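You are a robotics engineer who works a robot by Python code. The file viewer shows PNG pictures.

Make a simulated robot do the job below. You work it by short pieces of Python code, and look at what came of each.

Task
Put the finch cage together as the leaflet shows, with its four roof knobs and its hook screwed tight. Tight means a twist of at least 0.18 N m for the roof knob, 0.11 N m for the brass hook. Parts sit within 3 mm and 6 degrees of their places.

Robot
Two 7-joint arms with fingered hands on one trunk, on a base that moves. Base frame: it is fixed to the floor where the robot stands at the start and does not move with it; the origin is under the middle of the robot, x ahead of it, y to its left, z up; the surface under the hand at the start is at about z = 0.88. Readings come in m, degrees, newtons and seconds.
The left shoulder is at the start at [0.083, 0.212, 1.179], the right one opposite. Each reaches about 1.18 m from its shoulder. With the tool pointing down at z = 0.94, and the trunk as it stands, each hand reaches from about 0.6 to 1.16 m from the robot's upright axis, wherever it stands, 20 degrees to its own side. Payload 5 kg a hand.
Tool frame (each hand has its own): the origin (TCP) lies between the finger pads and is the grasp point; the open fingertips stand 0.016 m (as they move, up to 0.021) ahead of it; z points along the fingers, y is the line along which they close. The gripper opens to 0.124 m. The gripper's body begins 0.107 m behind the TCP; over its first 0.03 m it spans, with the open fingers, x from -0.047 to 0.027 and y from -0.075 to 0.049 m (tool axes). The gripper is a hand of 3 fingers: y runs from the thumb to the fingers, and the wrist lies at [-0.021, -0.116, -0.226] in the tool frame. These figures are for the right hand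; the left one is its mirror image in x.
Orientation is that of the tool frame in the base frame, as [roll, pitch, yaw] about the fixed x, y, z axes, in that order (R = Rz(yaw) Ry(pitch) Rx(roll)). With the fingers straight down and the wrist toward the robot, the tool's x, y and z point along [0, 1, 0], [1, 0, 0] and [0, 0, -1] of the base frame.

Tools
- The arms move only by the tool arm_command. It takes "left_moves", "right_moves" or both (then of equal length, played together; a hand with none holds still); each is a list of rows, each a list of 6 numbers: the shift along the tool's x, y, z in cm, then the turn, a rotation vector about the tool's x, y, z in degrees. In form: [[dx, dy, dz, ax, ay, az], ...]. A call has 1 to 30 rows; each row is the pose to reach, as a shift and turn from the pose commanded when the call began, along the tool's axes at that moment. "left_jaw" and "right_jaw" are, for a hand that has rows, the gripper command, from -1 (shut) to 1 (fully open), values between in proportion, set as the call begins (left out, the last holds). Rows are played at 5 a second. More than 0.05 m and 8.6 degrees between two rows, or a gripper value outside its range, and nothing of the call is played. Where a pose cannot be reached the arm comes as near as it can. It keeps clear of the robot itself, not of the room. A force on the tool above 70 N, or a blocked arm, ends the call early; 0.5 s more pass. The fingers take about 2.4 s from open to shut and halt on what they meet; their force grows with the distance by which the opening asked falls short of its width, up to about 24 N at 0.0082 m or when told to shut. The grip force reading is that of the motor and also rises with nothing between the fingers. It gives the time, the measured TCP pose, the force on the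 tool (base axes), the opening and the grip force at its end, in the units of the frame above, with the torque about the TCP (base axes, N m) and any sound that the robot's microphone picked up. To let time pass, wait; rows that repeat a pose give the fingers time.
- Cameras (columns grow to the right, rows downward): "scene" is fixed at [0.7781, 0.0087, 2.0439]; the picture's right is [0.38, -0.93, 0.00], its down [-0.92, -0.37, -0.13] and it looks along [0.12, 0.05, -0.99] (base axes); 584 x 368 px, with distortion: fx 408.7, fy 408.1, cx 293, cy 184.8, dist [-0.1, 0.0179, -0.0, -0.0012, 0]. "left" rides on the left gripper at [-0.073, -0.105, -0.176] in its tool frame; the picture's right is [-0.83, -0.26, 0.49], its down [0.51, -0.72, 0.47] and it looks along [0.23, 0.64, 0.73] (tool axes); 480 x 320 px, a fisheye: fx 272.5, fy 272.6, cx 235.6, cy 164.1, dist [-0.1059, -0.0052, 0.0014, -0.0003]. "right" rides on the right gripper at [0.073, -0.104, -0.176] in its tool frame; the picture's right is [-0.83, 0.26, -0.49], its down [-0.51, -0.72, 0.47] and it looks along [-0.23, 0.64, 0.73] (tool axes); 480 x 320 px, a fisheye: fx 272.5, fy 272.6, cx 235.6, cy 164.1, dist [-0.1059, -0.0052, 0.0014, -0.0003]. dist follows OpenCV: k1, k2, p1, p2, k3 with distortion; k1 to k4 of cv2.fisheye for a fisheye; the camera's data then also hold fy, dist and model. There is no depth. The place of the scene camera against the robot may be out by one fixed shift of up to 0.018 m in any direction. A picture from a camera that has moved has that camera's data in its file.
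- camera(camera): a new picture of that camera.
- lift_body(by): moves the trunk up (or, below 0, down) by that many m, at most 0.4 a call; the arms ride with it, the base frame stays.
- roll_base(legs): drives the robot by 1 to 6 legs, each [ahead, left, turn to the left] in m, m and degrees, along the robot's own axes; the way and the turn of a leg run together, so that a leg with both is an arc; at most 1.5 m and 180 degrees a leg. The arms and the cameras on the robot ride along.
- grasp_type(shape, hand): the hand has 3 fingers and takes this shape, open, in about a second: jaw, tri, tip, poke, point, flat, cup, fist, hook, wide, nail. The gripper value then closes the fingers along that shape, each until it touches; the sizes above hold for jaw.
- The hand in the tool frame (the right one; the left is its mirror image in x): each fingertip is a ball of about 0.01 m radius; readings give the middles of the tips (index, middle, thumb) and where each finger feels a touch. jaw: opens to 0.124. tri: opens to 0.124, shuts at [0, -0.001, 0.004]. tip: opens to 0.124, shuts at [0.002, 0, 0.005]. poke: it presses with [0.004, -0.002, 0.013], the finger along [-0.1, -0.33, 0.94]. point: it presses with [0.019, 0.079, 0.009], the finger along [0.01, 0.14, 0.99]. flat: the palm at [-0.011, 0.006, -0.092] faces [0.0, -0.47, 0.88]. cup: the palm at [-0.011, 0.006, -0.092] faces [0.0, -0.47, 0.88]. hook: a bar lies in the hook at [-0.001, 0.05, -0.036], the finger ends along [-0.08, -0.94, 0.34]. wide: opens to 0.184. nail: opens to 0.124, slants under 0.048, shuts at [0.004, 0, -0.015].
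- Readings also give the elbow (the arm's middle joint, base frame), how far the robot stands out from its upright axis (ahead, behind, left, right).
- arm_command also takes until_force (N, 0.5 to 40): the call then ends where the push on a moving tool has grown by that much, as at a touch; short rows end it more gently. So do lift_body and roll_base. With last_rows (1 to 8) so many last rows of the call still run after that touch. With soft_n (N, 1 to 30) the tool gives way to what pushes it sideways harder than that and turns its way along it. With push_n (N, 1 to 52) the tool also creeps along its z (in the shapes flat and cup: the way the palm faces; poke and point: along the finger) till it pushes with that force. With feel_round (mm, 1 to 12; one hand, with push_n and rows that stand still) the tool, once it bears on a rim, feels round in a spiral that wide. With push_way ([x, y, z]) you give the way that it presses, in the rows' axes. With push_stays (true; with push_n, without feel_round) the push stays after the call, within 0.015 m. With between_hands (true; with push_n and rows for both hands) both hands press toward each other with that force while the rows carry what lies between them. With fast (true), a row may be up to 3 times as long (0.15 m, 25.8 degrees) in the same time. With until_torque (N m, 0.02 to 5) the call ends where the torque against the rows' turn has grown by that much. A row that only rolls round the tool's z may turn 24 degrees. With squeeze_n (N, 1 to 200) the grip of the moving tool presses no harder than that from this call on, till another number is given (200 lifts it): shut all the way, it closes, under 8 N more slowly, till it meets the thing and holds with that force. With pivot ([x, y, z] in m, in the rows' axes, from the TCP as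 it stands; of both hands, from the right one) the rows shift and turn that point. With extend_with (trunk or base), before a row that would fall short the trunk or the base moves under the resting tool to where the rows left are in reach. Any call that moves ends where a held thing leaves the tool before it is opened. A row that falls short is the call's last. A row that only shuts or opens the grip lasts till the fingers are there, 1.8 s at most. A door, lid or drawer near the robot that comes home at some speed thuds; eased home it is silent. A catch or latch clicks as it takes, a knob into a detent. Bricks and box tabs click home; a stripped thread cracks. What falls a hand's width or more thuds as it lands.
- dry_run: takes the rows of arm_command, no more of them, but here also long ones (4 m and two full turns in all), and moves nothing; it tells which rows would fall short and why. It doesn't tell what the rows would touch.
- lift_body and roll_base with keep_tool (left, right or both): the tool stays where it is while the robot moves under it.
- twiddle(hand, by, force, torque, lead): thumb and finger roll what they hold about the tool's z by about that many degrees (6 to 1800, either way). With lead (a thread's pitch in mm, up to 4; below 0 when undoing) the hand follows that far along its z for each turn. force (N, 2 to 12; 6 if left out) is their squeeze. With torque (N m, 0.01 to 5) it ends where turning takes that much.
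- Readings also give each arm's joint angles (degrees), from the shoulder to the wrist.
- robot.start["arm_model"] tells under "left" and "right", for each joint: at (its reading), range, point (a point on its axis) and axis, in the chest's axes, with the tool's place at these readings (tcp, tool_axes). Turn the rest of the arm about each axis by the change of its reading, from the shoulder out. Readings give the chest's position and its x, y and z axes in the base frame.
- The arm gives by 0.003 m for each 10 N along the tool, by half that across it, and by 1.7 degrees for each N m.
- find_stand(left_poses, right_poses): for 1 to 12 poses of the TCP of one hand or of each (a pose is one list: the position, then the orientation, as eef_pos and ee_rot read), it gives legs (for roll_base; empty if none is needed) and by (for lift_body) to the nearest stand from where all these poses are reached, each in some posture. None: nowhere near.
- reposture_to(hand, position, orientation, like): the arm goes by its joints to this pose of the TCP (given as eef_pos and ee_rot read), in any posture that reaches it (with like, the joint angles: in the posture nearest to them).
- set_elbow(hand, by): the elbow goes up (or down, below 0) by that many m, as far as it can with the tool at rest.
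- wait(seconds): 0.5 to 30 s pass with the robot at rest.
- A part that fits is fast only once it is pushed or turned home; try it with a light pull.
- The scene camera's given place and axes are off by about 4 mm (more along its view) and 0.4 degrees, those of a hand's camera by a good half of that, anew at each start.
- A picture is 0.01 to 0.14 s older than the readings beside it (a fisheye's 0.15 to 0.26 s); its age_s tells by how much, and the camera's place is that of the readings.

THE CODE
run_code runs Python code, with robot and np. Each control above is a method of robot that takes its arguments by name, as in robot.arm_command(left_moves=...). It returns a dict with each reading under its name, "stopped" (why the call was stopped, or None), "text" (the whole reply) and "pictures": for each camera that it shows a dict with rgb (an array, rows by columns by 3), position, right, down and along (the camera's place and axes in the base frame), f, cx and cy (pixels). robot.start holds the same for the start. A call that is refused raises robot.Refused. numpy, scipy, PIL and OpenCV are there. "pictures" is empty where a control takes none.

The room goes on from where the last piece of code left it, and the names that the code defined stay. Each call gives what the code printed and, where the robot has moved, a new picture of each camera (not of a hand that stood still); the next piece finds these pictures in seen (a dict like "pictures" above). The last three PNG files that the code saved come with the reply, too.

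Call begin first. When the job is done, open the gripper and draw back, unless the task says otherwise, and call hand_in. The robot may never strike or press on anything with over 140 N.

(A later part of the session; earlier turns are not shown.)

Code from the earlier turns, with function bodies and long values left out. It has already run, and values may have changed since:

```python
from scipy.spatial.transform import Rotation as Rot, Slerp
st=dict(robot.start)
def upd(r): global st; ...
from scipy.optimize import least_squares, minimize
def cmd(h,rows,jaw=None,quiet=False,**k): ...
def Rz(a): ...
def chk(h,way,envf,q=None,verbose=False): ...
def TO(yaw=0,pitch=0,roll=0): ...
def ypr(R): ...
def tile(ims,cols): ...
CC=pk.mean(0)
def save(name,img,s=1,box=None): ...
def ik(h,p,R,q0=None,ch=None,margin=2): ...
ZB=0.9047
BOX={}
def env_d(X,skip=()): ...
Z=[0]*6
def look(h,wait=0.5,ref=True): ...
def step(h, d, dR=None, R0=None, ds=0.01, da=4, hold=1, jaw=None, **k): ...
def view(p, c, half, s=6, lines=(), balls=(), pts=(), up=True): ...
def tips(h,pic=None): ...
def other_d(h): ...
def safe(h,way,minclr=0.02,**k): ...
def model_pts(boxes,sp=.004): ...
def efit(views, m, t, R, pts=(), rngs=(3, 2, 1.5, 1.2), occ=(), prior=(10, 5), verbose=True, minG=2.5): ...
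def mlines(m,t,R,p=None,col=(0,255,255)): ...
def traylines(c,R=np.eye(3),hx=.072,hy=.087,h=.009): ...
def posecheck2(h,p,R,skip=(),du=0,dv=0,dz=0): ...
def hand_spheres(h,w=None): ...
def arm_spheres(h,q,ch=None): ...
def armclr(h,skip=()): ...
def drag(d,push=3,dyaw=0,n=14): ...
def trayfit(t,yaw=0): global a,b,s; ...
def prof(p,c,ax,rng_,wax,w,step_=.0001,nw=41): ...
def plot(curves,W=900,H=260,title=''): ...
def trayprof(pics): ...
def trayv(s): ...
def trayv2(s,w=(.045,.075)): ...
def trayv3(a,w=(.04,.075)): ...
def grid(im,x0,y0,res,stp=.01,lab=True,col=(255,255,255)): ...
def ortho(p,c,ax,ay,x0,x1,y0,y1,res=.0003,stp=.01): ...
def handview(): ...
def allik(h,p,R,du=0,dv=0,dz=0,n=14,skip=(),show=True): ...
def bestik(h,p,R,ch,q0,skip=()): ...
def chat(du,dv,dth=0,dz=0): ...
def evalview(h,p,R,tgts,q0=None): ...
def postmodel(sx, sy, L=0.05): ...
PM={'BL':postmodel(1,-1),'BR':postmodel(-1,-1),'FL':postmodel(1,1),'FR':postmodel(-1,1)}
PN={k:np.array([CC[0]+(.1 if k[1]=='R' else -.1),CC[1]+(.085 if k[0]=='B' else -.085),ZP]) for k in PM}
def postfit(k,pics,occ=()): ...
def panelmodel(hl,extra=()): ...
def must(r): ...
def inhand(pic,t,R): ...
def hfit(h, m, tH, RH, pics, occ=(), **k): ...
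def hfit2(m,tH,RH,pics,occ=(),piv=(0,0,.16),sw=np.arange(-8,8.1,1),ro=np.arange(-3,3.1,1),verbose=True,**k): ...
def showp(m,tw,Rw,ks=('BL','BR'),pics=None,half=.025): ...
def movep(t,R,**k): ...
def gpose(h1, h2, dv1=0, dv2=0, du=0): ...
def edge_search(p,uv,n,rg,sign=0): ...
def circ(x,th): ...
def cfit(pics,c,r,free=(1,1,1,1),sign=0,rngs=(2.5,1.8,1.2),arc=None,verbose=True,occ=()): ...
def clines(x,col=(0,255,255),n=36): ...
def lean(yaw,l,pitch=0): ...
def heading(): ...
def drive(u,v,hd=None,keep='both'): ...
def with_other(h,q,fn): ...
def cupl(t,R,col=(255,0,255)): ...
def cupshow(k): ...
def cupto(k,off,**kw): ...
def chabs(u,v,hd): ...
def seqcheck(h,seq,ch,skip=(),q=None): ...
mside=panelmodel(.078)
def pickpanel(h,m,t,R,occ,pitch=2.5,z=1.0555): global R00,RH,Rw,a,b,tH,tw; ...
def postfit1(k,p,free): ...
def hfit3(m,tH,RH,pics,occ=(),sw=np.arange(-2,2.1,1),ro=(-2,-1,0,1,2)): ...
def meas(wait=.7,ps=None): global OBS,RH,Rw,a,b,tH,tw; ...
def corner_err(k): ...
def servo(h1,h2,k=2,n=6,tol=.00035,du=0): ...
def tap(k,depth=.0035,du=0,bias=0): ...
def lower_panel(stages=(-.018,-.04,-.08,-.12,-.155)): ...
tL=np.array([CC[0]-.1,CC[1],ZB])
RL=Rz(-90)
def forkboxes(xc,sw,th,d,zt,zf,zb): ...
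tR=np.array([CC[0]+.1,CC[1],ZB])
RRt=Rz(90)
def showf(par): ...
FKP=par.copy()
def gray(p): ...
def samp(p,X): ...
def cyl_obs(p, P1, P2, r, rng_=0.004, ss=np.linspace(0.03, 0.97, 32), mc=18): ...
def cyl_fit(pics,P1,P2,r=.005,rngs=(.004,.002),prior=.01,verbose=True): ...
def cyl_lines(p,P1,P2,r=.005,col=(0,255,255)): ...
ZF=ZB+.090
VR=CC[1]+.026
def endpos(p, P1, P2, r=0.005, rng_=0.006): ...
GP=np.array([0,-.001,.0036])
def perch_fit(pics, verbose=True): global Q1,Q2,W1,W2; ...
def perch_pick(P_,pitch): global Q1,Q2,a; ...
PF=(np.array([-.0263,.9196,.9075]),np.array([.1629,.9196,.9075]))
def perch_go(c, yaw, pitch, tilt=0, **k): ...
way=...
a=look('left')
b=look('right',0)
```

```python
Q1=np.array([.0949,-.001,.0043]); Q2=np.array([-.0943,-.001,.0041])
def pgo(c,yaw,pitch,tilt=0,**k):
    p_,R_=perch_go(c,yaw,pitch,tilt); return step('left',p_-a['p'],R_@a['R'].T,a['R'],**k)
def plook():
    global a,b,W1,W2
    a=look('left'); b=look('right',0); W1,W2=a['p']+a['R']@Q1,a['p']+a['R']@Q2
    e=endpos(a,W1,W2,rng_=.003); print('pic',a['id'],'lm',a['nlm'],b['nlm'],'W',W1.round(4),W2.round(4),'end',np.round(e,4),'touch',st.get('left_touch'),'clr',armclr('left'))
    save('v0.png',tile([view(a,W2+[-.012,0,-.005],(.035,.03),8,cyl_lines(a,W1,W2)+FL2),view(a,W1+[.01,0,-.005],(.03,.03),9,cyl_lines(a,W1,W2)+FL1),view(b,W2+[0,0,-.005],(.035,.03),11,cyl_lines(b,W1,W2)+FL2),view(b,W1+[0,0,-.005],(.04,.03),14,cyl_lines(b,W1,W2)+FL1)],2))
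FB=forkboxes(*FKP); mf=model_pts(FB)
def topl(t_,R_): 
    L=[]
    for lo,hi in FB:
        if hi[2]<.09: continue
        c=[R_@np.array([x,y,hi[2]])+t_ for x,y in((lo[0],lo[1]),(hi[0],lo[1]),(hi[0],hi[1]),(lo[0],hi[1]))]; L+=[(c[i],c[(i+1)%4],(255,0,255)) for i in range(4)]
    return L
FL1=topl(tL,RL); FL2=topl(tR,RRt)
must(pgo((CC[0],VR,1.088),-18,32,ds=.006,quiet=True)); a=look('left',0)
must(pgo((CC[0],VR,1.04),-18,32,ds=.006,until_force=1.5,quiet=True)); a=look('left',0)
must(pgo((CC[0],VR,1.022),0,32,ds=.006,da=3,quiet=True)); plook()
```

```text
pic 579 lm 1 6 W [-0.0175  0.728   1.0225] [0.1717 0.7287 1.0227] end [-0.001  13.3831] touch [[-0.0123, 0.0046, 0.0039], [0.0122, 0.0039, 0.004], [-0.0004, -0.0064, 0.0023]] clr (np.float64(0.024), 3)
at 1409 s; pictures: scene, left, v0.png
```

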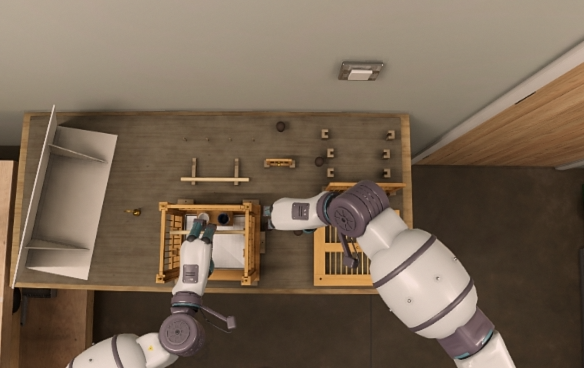

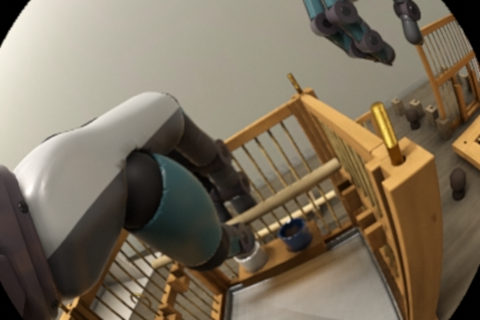

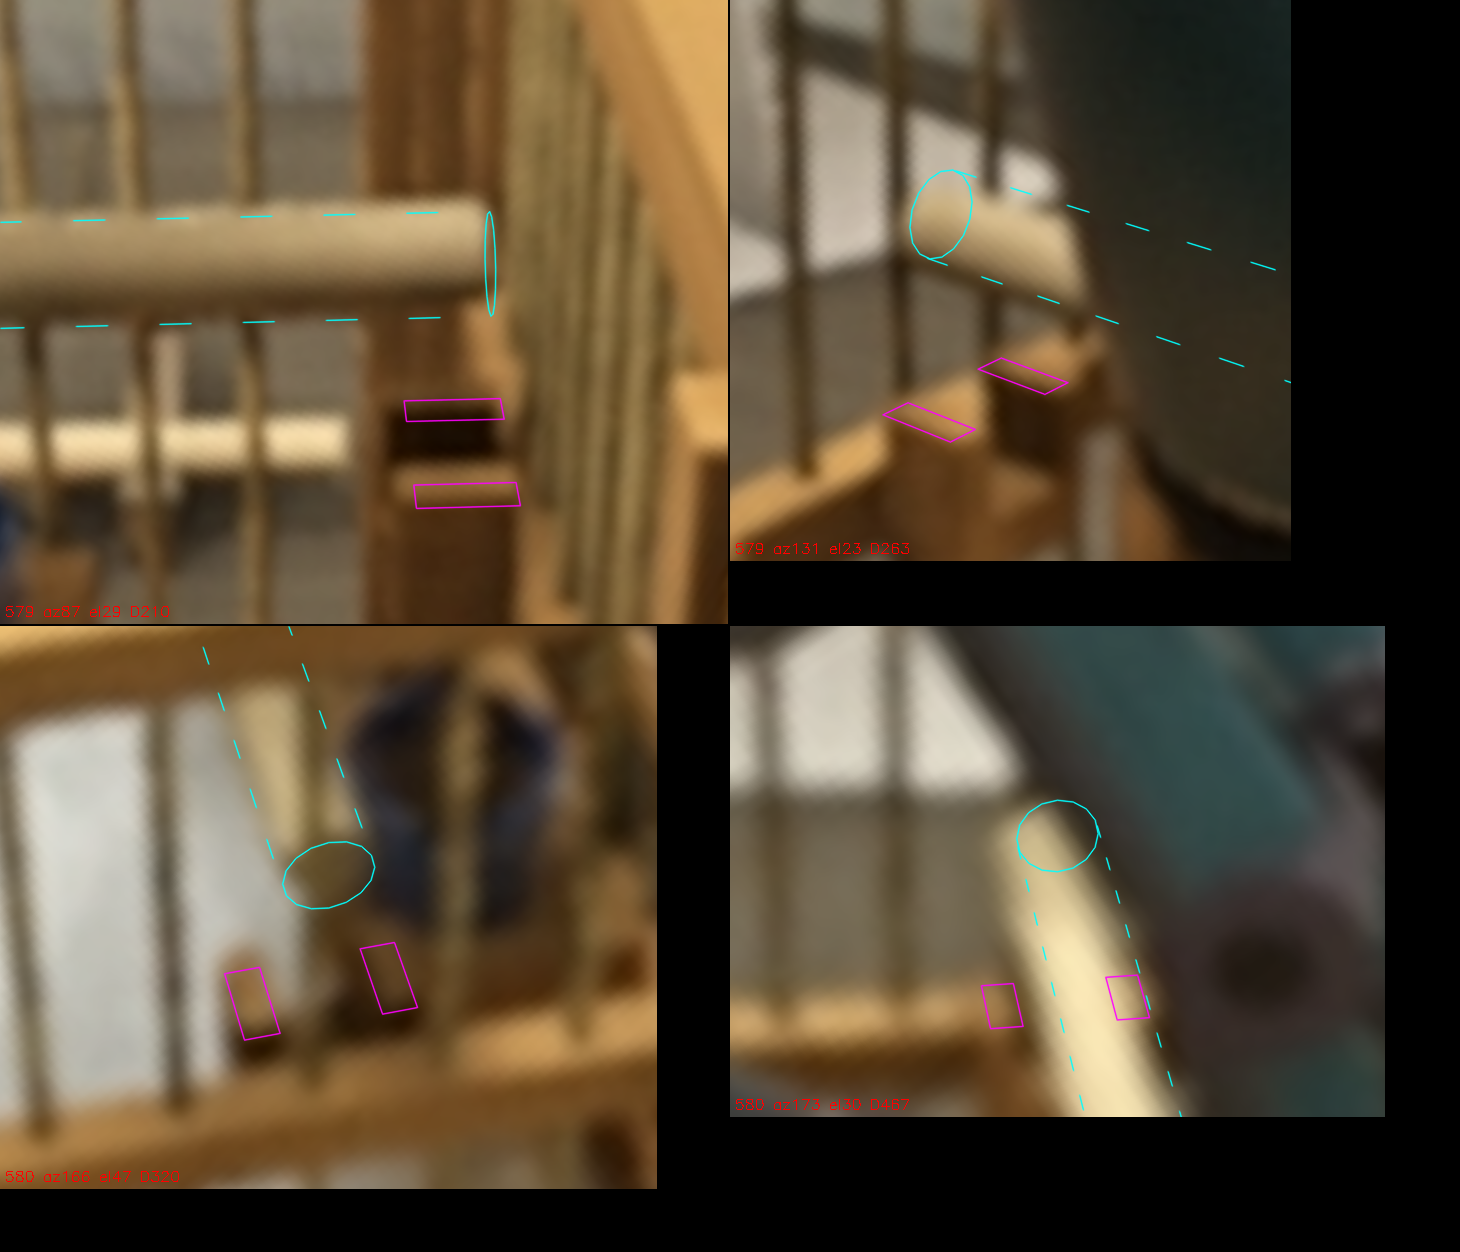

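```python
def tb(boxes,t_,R_):
    o=[]
    for lo,hi in boxes:
        A_=R_@np.array(lo,float)+t_; B_=R_@np.array(hi,float)+t_; o.append((np.minimum(A_,B_).round(5),np.maximum(A_,B_).round(5)))
    return o
CB=[]
for k in ('FL','FR','BL','BR'): CB+=tb(PM[k]['boxes'],PN[k]-CC,np.eye(3))
CB+=tb(mside['boxes'],tL-CC,RL)+tb(mside['boxes'],tR-CC,RRt)+tb(panelmodel(.093)['boxes'],np.array([0,.085,0]),np.eye(3))
CB+=[([-.135,-.12,-.012],[.135,.12,0])]
print(len(CB),PM['FL']['boxes'])
mcage=model_pts(CB,sp=.008); print(len(mcage['P']))
def cagefix(p,m=None,verbose=True,occ=()):
    # re-pose a picture against the cage
    t_,R_=efit([(p,None)],m or mcage,CC.copy(),np.eye(3),prior=(1,1,1,.15,.15,.15),rngs=(2.5,1.8,1.2),verbose=False,occ=occ,piv=R0piv(p))
    q=dict(p); dR=R_.T
    q['position']=dR@(p['position']-t_)+CC
    for k in('right','down','along'): q[k]=dR@p[k]
    q['R']=dR@p['R']; q['p']=dR@(p['p']-t_)+CC
    if verbose: print('cagefix',p['id'],((q['p']-p['p'])*1000).round(2),np.degrees(Rot.from_matrix(dR).as_rotvec()).round(2))
    return q
R0piv=lambda p:p['position']-CC
a2=cagefix(a); b2=cagefix(b)
save('v0.png',tile([view(a2,[.15,.70,1.0],(.06,.09),4,mlines(mcage,CC,np.eye(3),a2)+FL2),view(b2,[.08,.70,1.0],(.12,.11),5.5,mlines(mcage,CC,np.eye(3),b2)+FL2+FL1)],2))
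```

```text
32 [(array([-0.01, -0.01, -0.05]), array([0.006, 0.006, 0.   ])), (array([ 0.006, -0.01 , -0.05 ]), array([ 0.01  , -0.0045,  0.    ])), (array([-0.01 ,  0.006, -0.05 ]), array([-0.0045,  0.01  ,  0.    ])), (array([ 0.0045,  0.0045, -0.05  ]), array([0.01, 0.01, 0.  ]))]
1730
cagefix 579 [ 0.06  0.28 -0.88] [-0.3  -0.15 -0.34]
cagefix 580 [ 0.55  1.26 -1.94] [-0.44  0.26  0.01]
at 1409 s; pictures: v0.png
```

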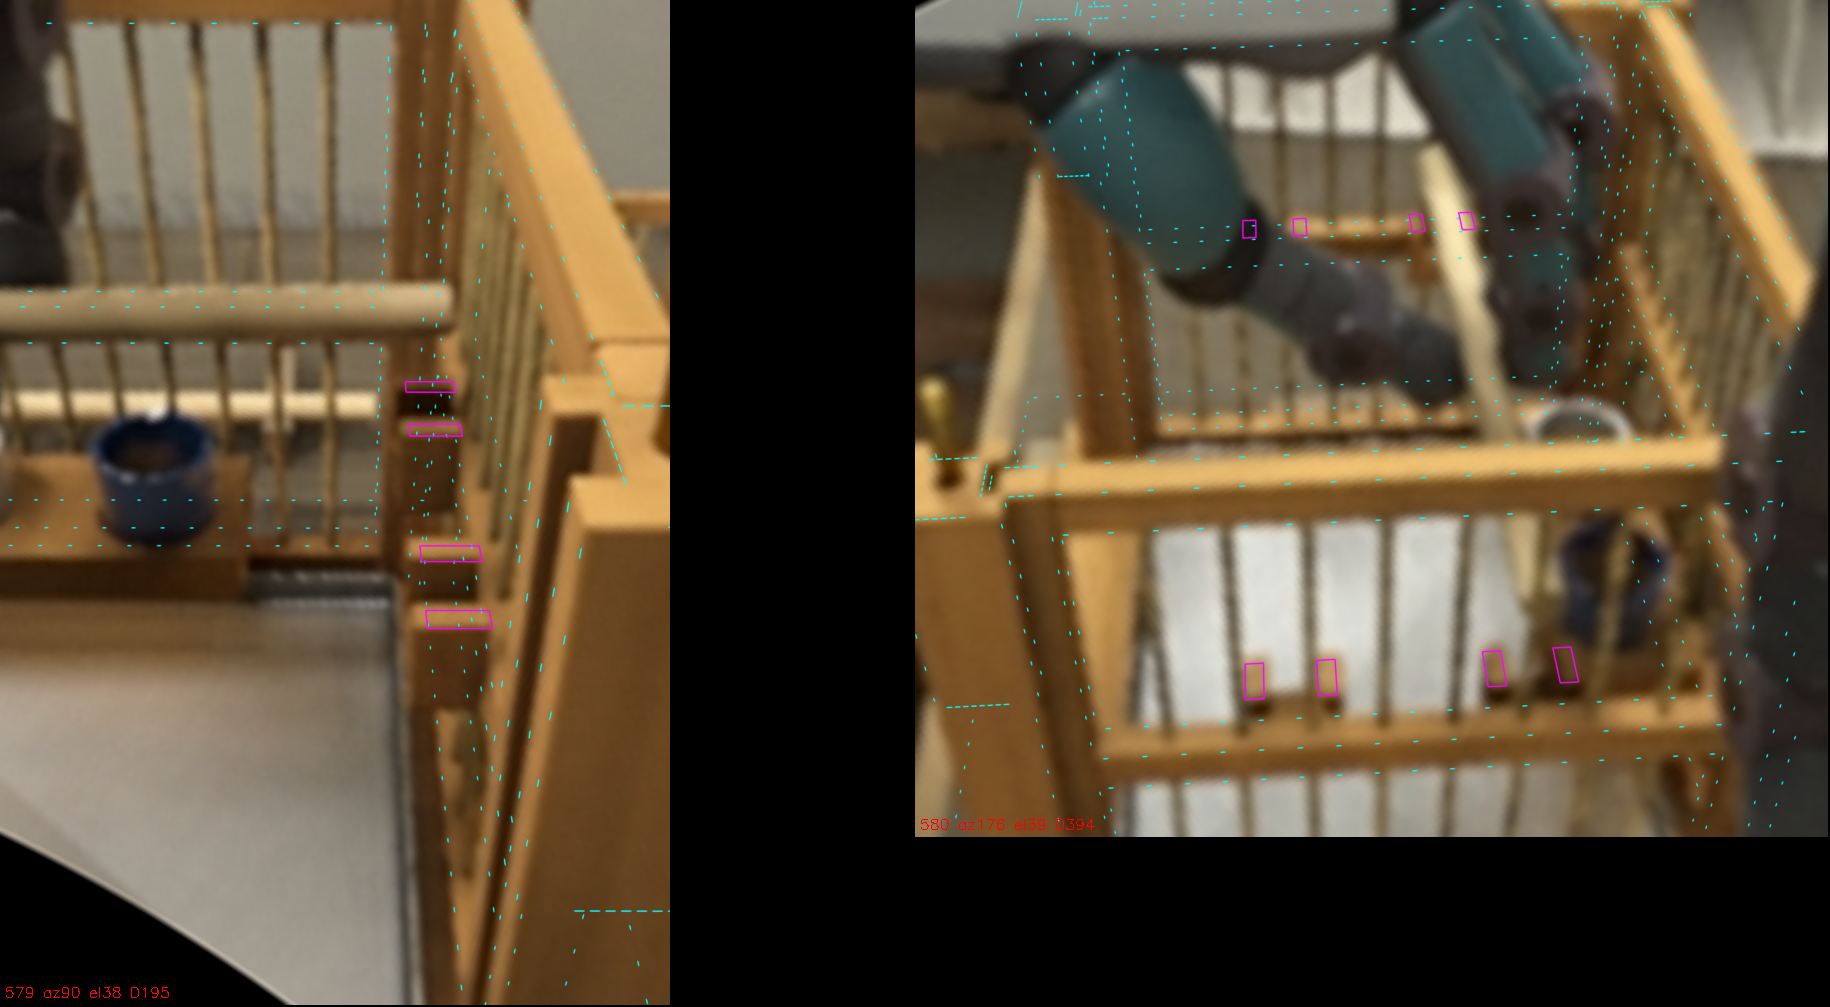

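```python
Q1=Q1+a['R'].T@np.array([-.0005,-.0015,.0002]); Q2=Q2+a['R'].T@np.array([-.0005,.0005,.0011])
r=pgo((CC[0],VR,1.0035),0,32,ds=.003,until_force=1.5); plook()
```

```text
t=1411.3 stop=None l p=[0.0792 0.7259 1.0067] ypr=[-0.59 31.9   0.71] F=[0.5 0.4 0. ] T=[0.01 0.01 0.01] w=0.005 g=8.6 left_touch: [[-0.0136, 0.0033, 0.0041], [0.0117, 0.004, 0.0038], [-0.0016, -0.006, 0.0032]]
pic 581 lm 0 5 W [-0.0162  0.7267  1.0029] [0.173  0.7278 1.0023] end [-0.0008 18.6871] touch [[-0.0133, 0.0039, 0.0043], [0.012, 0.0041, 0.0036], [-0.001, -0.0058, 0.003]] clr (np.float64(0.024), 3)
at 1412 s; pictures: scene, left, v0.png
```

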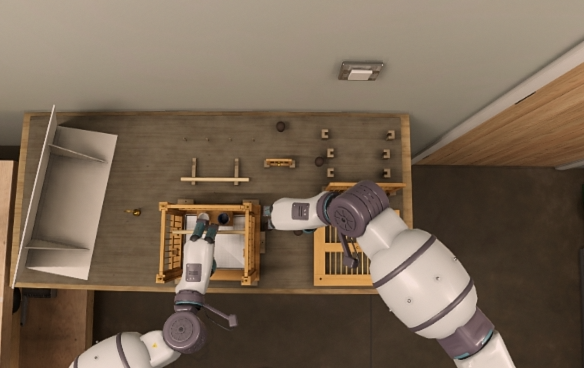

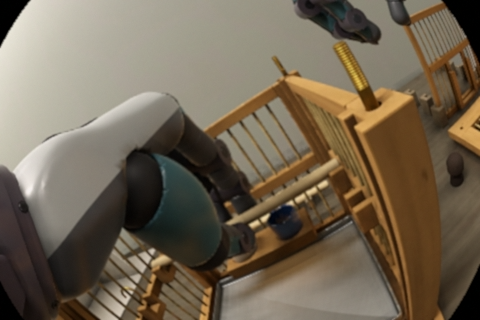

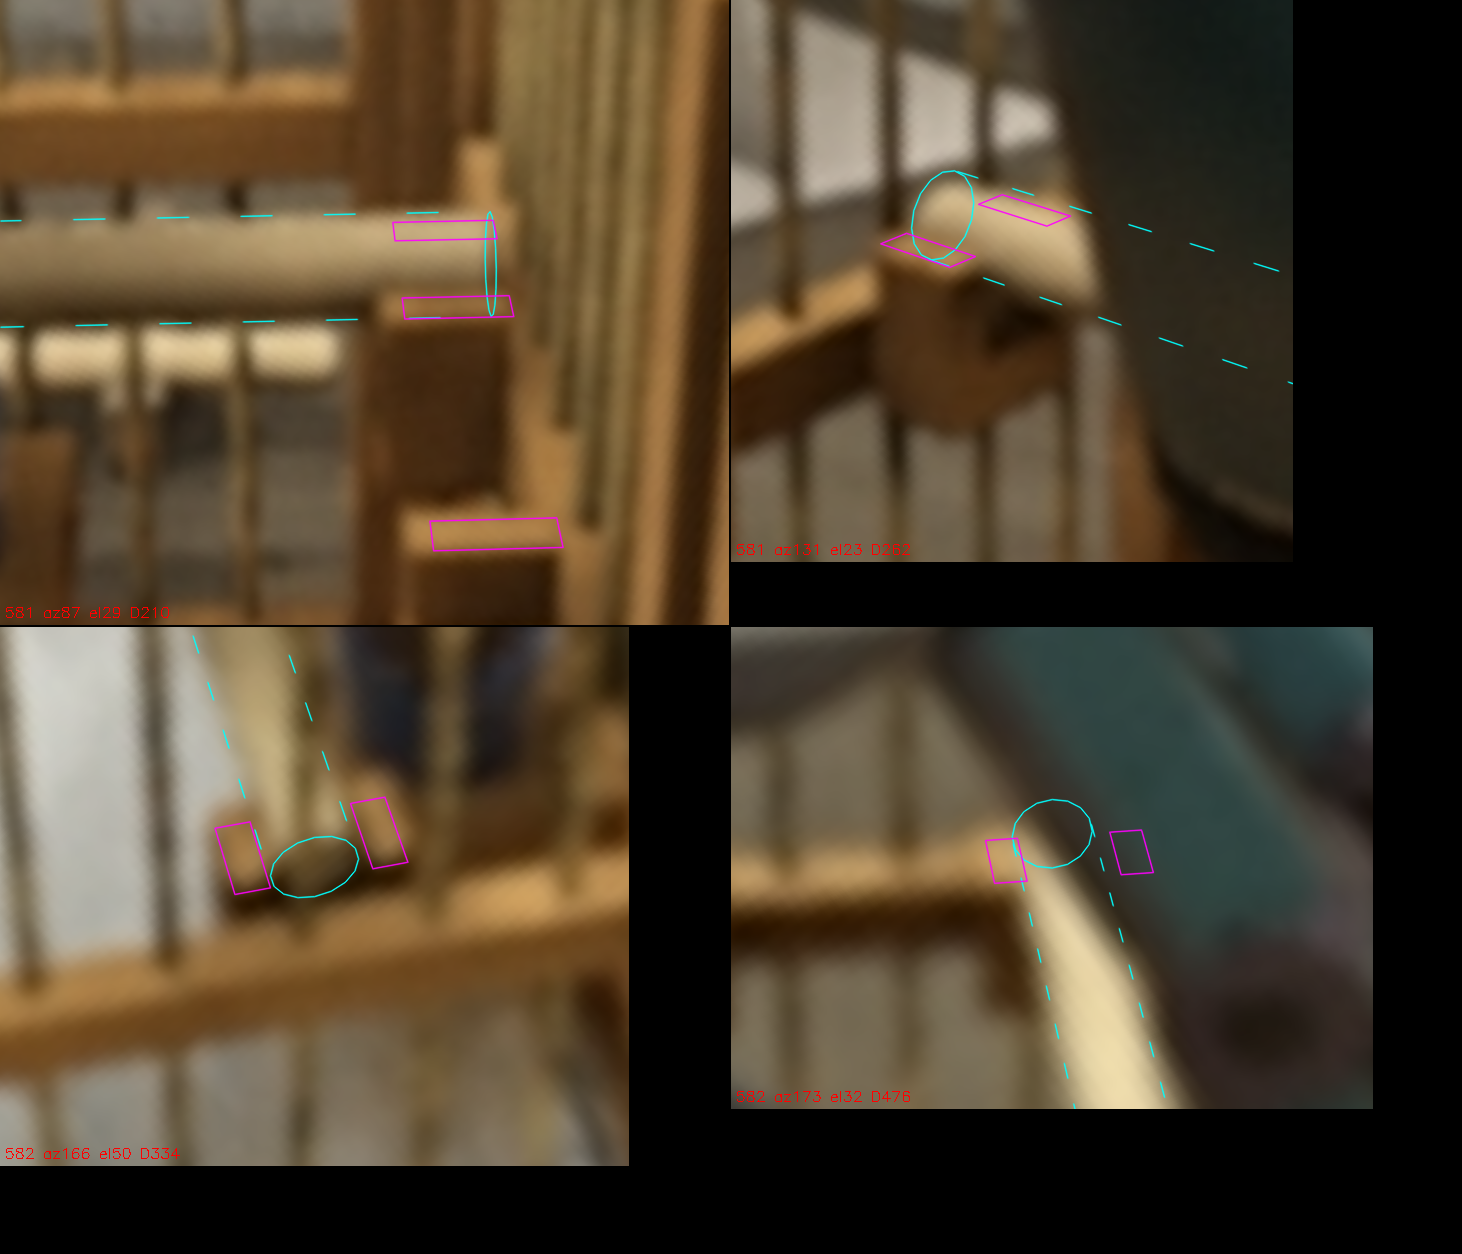

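```python
r=step('left',[0,.0006,-.0072],ds=.0018,until_force=1.2); plook()
```

```text
t=1413.5 stop=TOUCH row 6  l p=[0.0797 0.7275 0.9989] ypr=[-0.53 31.9   0.59] F=[-0.8 -0.3  1.9] T=[-0.03 -0.02  0.02] w=0.0056 g=7.7 left_touch: [[-0.0131, 0.0043, 0.0041], [0.0119, 0.004, 0.0038], [0.0003, -0.0056, 0.0032]]
pic 583 lm 1 5 W [-0.0155  0.7282  0.9968] [0.1737 0.7292 0.9963] end [-0.0009  1.2068] touch [[-0.0133, 0.0043, 0.004], [0.0124, 0.0043, 0.0038], [0.0, -0.0064, 0.0028]] clr (np.float64(0.024), 3)
at 1414 s; pictures: scene, left, v0.png
```

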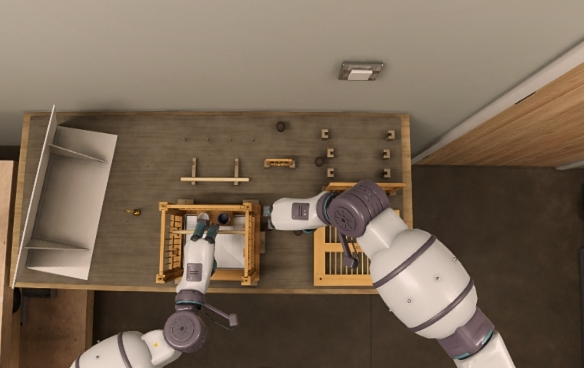

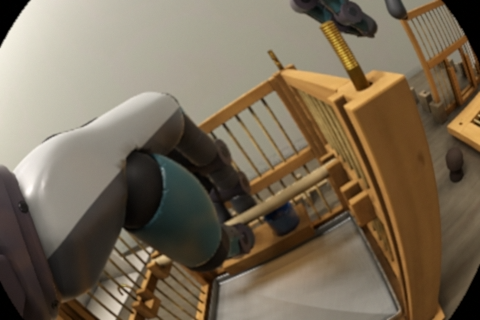

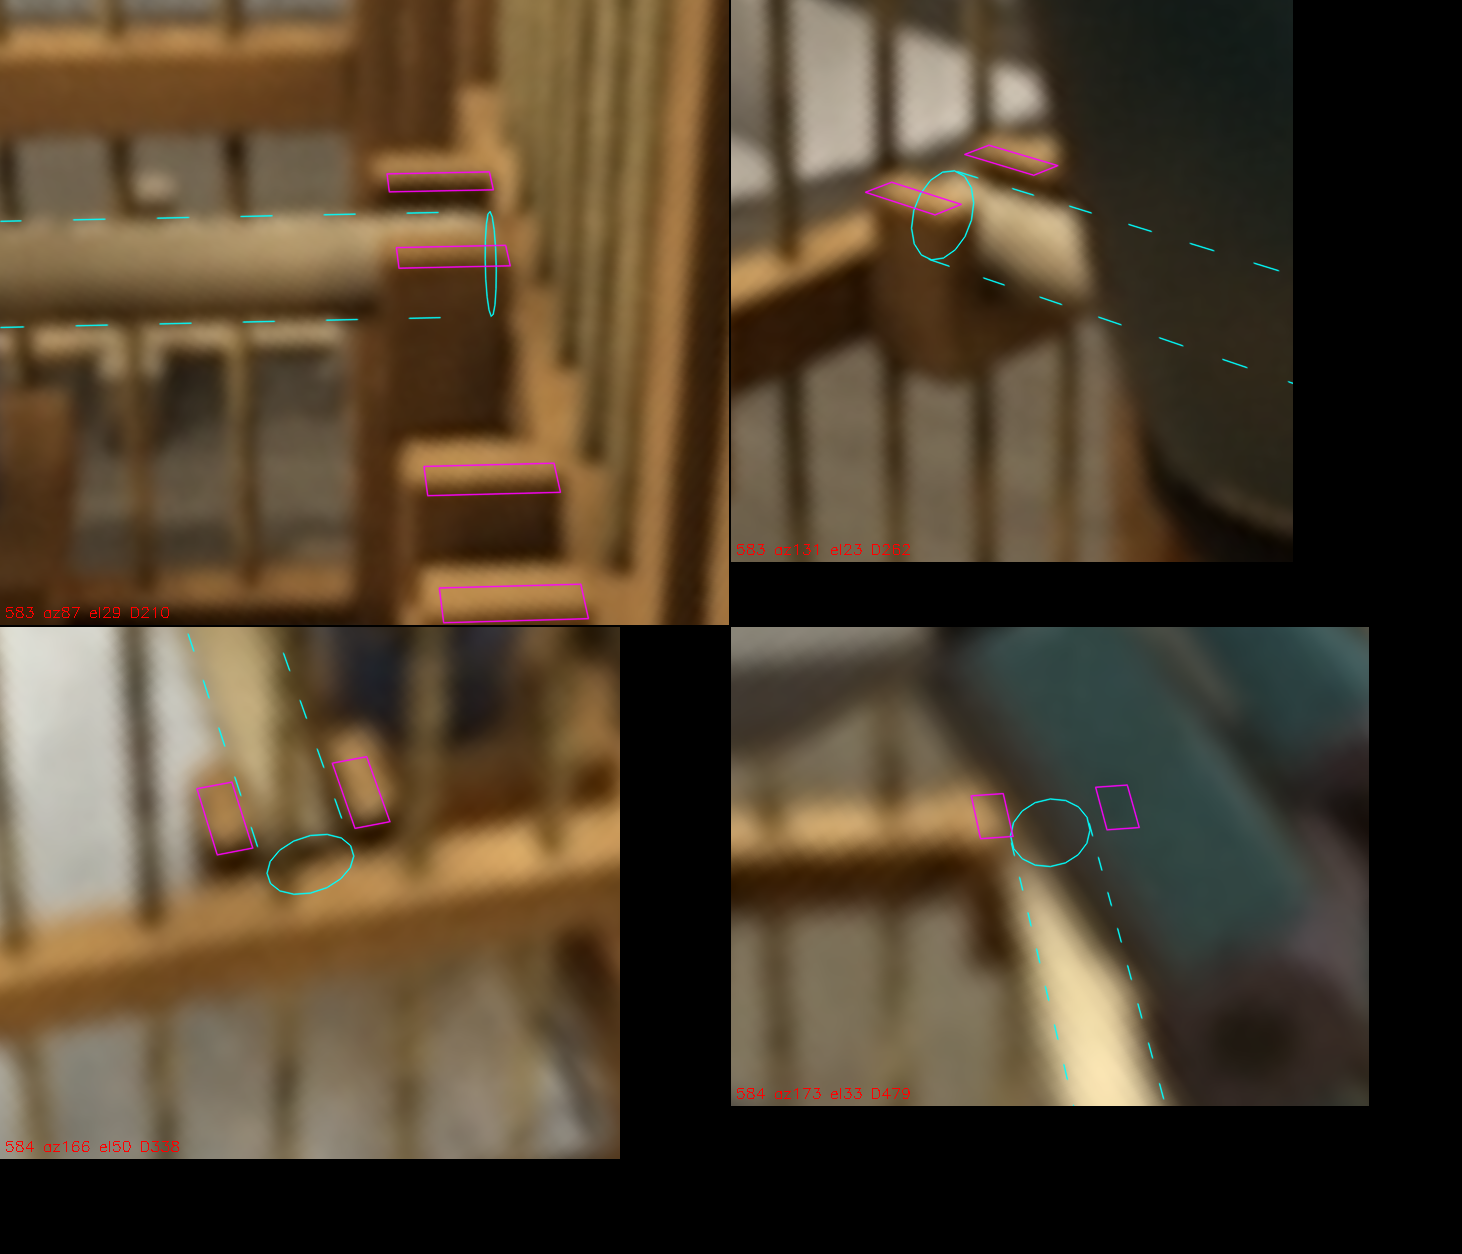

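```python
cmd('left',[Z]*5,jaw=-.68)
must(step('left',np.array([0,-.53,.85])*.04,ds=.005,until_force=2,quiet=True))
must(step('left',[0,-.015,.04],ds=.015,quiet=True))
a=look('left'); b=look('right',0)
S1=np.array([CC[0]-.095,VR,ZF]); S2=np.array([CC[0]+.095,VR,ZF])
A_=cyl_fit([a,b],S1,S2,rngs=(.003,.002),prior=.003)
save('v0.png',tile([view(a,S2+[-.012,0,0],(.035,.03),9,cyl_lines(a,S1,S2)+FL2),view(a,S1+[.01,0,0],(.03,.03),10,cyl_lines(a,S1,S2)+FL1),view(b,S2,(.035,.03),11,cyl_lines(b,S1,S2)+FL2),view(b,S1,(.04,.03),14,cyl_lines(b,S1,S2)+FL1)],2))
BOX['perchR']=(S1-[0,.005,.005],S2+[0,.005,.005])
```

```text
t=1416.2 stop=None l p=[0.0796 0.7275 0.999 ] ypr=[-0.53 31.9   0.59] F=[ 0.1 -0.  -0.7] T=[0.03 0.02 0.06] w=0.019 g=0.0 left_mean force: [0.12, 0.27, 0.15] | right_mean force: [0.12, 0.03, -0.01]
cyl [-0.0167  0.7266  0.9983] [0.1733 0.7291 0.9969] [(585, 20, np.float64(7.7), np.float64(-0.02)), (586, 18, np.float64(9.4), np.float64(0.03))]
at 1420 s; pictures: scene, left, v0.png
```

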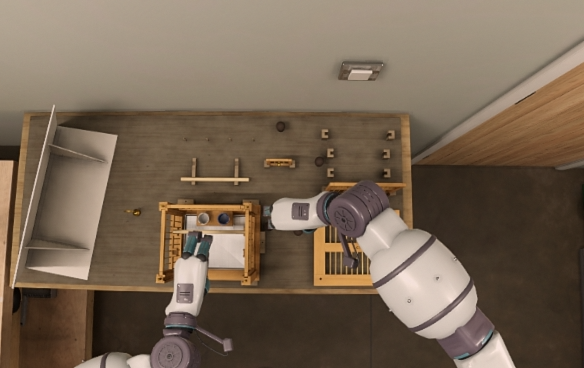

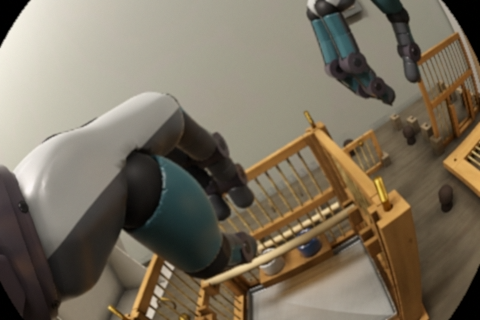

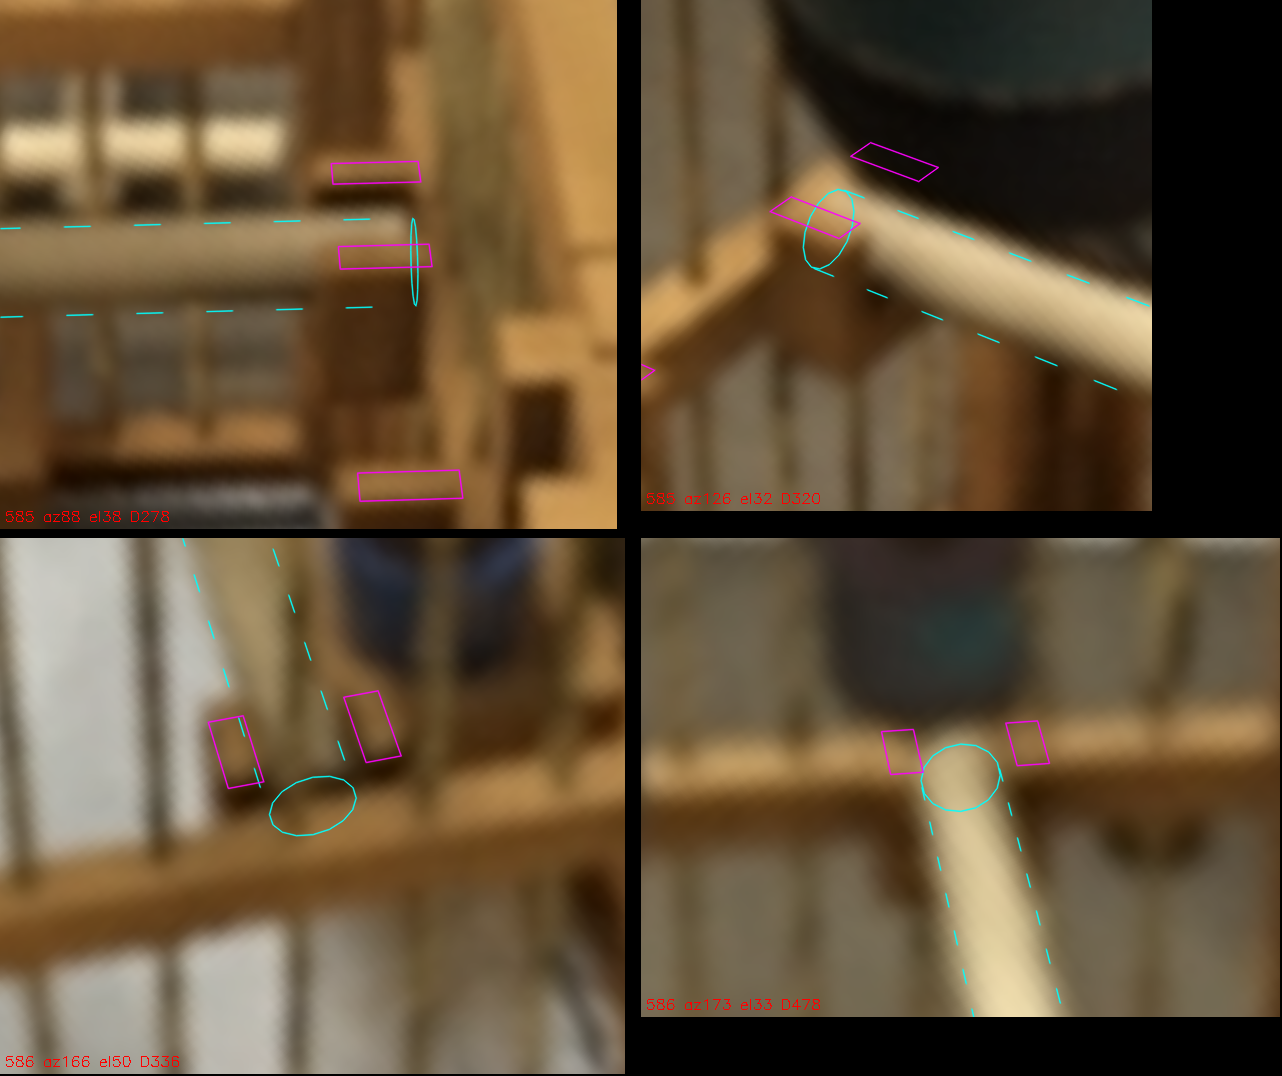

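```python
ZF=ZB+.0912
pb=BOX.pop('perch')
must(safe('left',[((.075,.72,1.14),TO(0,22)),((.068,.86,1.14),TO(0,-5)),((.068,.877,1.04),TO(0,-13))],quiet=True,minclr=.015))
print(st['left_joint angles'],armclr('left'))
for pitch in(-12,-14,-16): print(pitch,chk('left',[(np.array([.0684,.877,.912]),TO(0,pitch))],other_d('left')))
q,_,_=ik('left',np.array([.0684,.877,.911]),TO(0,-13),np.array(st['left_joint angles'])); X_,r_=arm_spheres('left',q); print((env_d(X_)-r_).round(3))
```

```text
[89.3, 29.1, -82.6, 56.0, 69.8, -66.9, 30.8] (np.float64(0.052), 4)
-12 ((np.float64(-0.001), 1), np.float64(0.0), array([ 82.,  26., -84.,  50.,  67., -57.,  31.]))
-14 ((np.float64(-0.002), 1), np.float64(0.0), array([ 82.,  25., -84.,  48.,  69., -58.,  29.]))
-16 ((np.float64(-0.002), 1), np.float64(0.0), array([ 82.,  24., -84.,  44.,  70., -60.,  26.]))
[-0.002 -0.003  0.008  0.02   0.045  0.055  0.074  0.042  0.029  0.018  0.032  0.023  0.039  0.042  0.032  0.022  0.019  0.047  0.097  0.146  0.201
  0.278  0.362  0.451  0.541  0.633]
at 1424 s; pictures: scene, left
```

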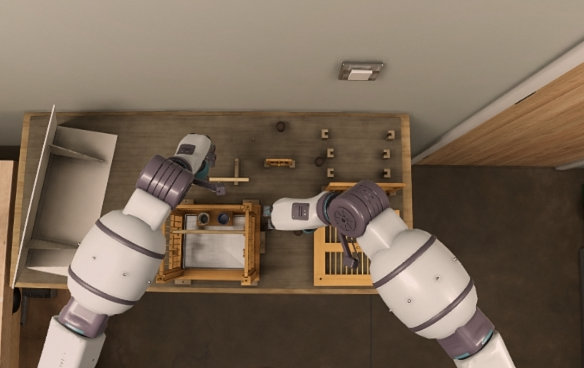

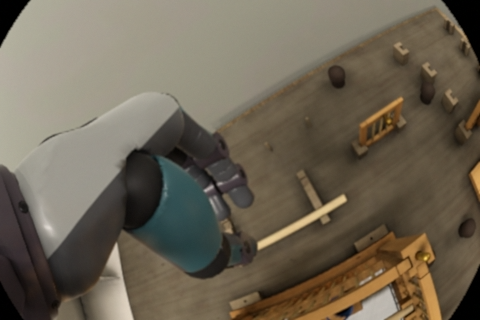

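```python
upd(robot.set_elbow(hand='left',by=.04)); cmd('left',[Z]*3,jaw=-.71,quiet=True); print(st['left_gripper_width'],st['left_joint angles'])
must(safe('left',[((.0684,.8765,.942),TO(0,-12))],quiet=True,ds=.012,minclr=.012))
a=look('left'); print(a['p'],ypr(a['R']),a['nlm'],armclr('left'))
PNr=cyl_fit([a],np.array([-.0263,.8748,.9075]),np.array([.1629,.8748,.9075]),prior=.001); e=endpos(a,*PNr); print(e)
assert abs(e[0])<.0015 and abs(PNr[0][1]-.8748)<.0015 and abs(PNr[1][1]-.8748)<.0015
vm=(PNr[0][1]+PNr[1][1])/2
perch_pick((np.array([-.0263,vm,.9075]),np.array([.1629,vm,.9075])),-12)
save('v0.png',view(a,(W1+W2)/2+[.03,0,0],(.085,.06),5,cyl_lines(a,W1,W2),tips('left',a)))
```

```text
0.0181 [95.7, 29.3, -96.9, 56.3, 79.9, -61.0, 32.7]
[0.07   0.8764 0.9415] [  0.17 -12.2   -0.07] 1 (np.float64(0.027), 8)
cyl [-0.0263  0.8745  0.9074] [0.1629 0.8748 0.9075] [(587, 16, np.float64(9.6), np.float64(0.0))]
(np.float64(-9.196109211438176e-05), np.float64(38.18816311961703))
t=1432.6 stop=TOUCH row 8  l p=[0.0696 0.8754 0.912 ] ypr=[ -0.22 -12.     0.  ] F=[-0.5 -0.2  1.6] T=[-0.01 -0.03 -0.01] w=0.0181 g=0.1 left_touch: [[-0.0074, 0.0199, 0.0164], -, -]
err [ 0.6 -0.1  0.8] (np.float64(0.015), 9)
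t=1434.8 stop=None l p=[0.0688 0.8759 0.912 ] ypr=[ -0.22 -12.     0.  ] F=[ 0.9  2.4 -0.5] T=[0.05 0.01 0.01] w=0.0056 g=8.2 left_mean force: [1.49, 0.45, -0.04] | left_touch: [[-0.0124, 0.0044, 0.005], [0.0123, 0.0032, 0.0049], [0.0005, -0.0064, 0.0046]] | right_mean force: [-0.07, 0.07, 0.19]
t=1436.5 stop=None l p=[0.0697 0.8751 0.942 ] ypr=[ -0.22 -12.     0.  ] F=[-0.3 -1.3  0. ] T=[-0.01  0.    0.03] w=0.0057 g=7.9 left_touch: [[-0.0121, 0.0046, 0.0052], [0.0124, 0.0044, 0.0052], [-0.0004, -0.0061, 0.0035]]
pic 590 in hand [95.4 -1.   6.7] [-93.8  -1.1   7.7] n [11] end -0.2 36 W [-0.0264  0.874   0.9352] [0.1628 0.873  0.9343] touch [[-0.0112, 0.0034, 0.0048], [0.0125, 0.0037, 0.0043], [0.0001, -0.006, 0.0035]] w 0.0057
at 1437 s; pictures: scene, left, v0.png
```

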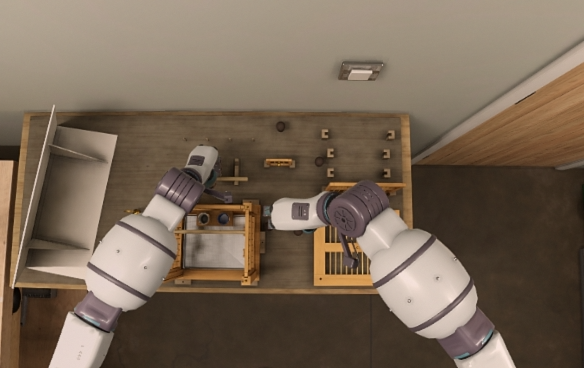

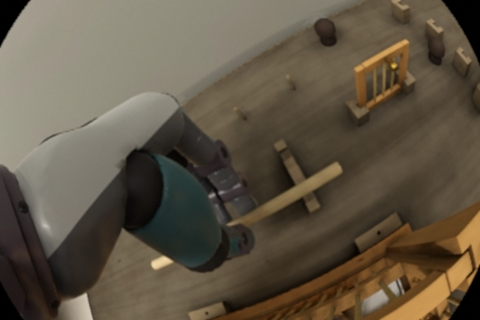

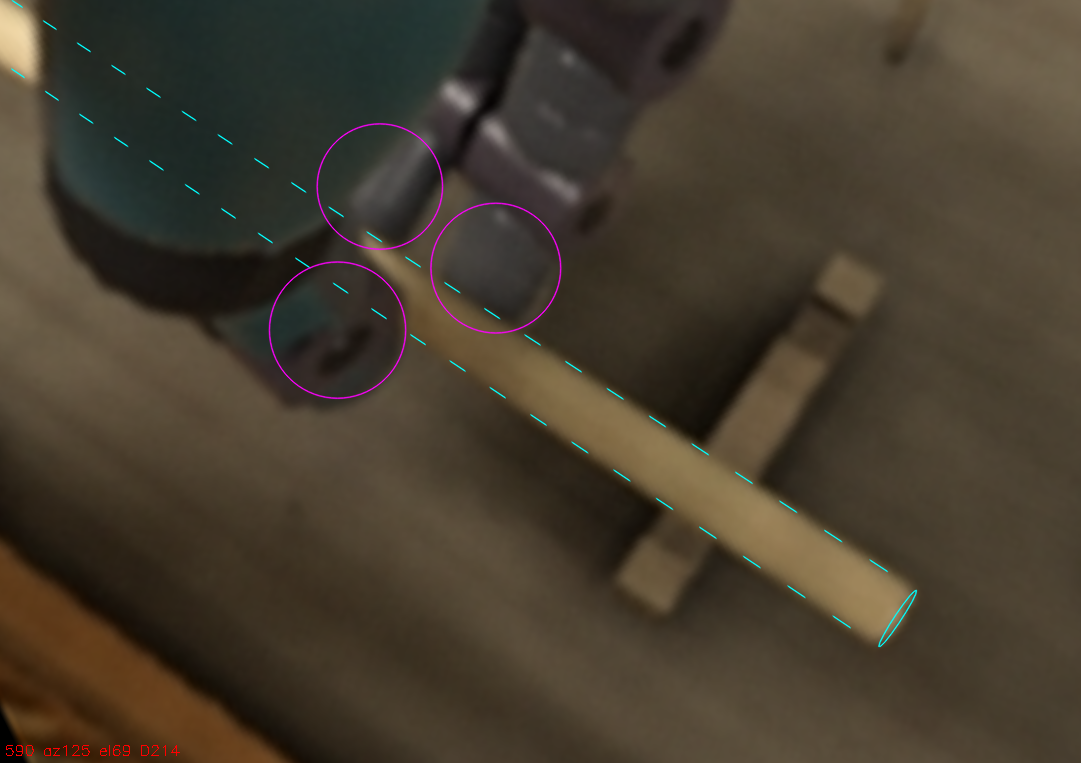

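```python
def poff(p,ss=np.linspace(.6,.97,14)):
    O=cyl_obs(p,p['p']+p['R']@Q1,p['p']+p['R']@Q2,.005,.003,ss); A1,A2=p['p']+p['R']@Q1,p['p']+p['R']@Q2
    s_=np.array([o[0] for o in O]); d=np.array([(o[1]-(A1+(A2-A1)*o[0]))@o[2] for o in O])*1000
    return np.polyfit(s_-.5,d,1).round(2),len(O)
print(poff(a),st['left_fingertips'])
for i in range(2):
    a=look('left',1.5); print(poff(a),st['left_touch'],st['left_gripper_width'])
```

```text
(array([ 0.77, -0.28]), 12) [[-0.0121, 0.0103, 0.0039], [0.0132, 0.0125, 0.0054], [-0.0002, -0.0153, 0.0031]]
(array([-1.62, -0.39]), 12) [[-0.0123, 0.0032, 0.0053], [0.012, 0.0033, 0.0042], [0.0003, -0.0074, 0.0048]] 0.0074
(array([-2.67, -0.48]), 11) [[-0.0114, 0.003, 0.0051], [0.0123, 0.0049, 0.0041], [-0.0002, -0.0069, 0.004]] 0.0074
at 1440 s; pictures: scene
```

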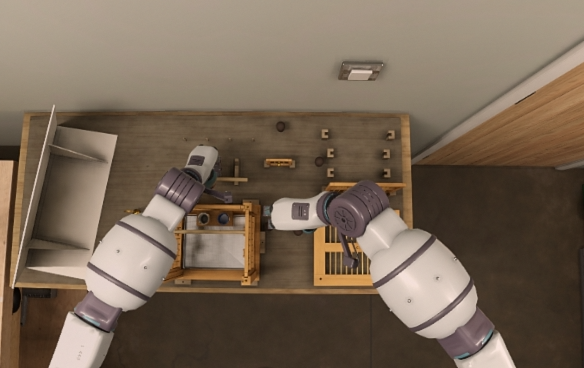

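```python
perch_fit([a])
must(pgo((.0683,.9196,.925),0,-7,ds=.012,quiet=True)); a=look('left',0); perch_fit([a])
r=pgo((.0683,.9196,.9048),0,-7,ds=.003,until_force=1.2)
cmd('left',[Z]*4,jaw=-.70)
a=look('left'); print(a['p'],ypr(a['R']))
PF=cyl_fit([a],np.array([-.0263,.9196,.9055]),np.array([.1629,.9196,.9055]),prior=.001); print(endpos(a,*PF))
save('v0.png',view(a,[.09,.92,.907],(.085,.06),5,cyl_lines(a,*PF),tips('left',a)))
```

```text
pic 592 in hand [95.4 -0.9  4.5] [-93.8  -1.3  11.2] n [11] end 0.0 36 W [-0.0265  0.8746  0.9372] [0.1627 0.8722 0.9308] touch [[-0.0114, 0.003, 0.0051], [0.0123, 0.0049, 0.0041], [-0.0002, -0.0069, 0.004]] w 0.0074
pic 593 in hand [95.4 -0.8  4.1] [-93.8  -1.3  11.5] n [14] end -0.0 48 W [-0.026   0.9201  0.926 ] [0.1633 0.9193 0.9257] touch [[-0.012, 0.0028, 0.0049], [0.0118, 0.0042, 0.0036], [0.0002, -0.0069, 0.0037]] w 0.0074
t=1443.9 stop=TOUCH row 9  l p=[0.0694 0.9214 0.914 ] ypr=[ 0.41 -7.2  -2.12] F=[0.6 1.  0.7] T=[0.   0.01 0.01] w=0.0057 g=7.5 left_touch: [[-0.0131, 0.0044, 0.0057], [0.0123, 0.0039, 0.0037], [-0.0001, -0.0059, 0.0044]]
t=1445.6 stop=None l p=[0.0693 0.9214 0.9142] ypr=[ 0.41 -7.2  -2.12] F=[-0.9  0.   0.6] T=[ 0.   -0.02 -0.01] w=0.0193 g=0.1 left_mean force: [0.24, 0.09, 0.26] | right_mean force: [0.07, 0.28, -0.07]
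[0.069  0.922  0.9132] [ 0.35 -7.2  -2.1 ]
cyl [-0.0263  0.9204  0.9058] [0.1629 0.9207 0.9058] [(594, 15, np.float64(9.8), np.float64(0.01))]
(np.float64(0.00020747445491234025), np.float64(48.42764227710656))
at 1446 s; pictures: scene, left, v0.png
```

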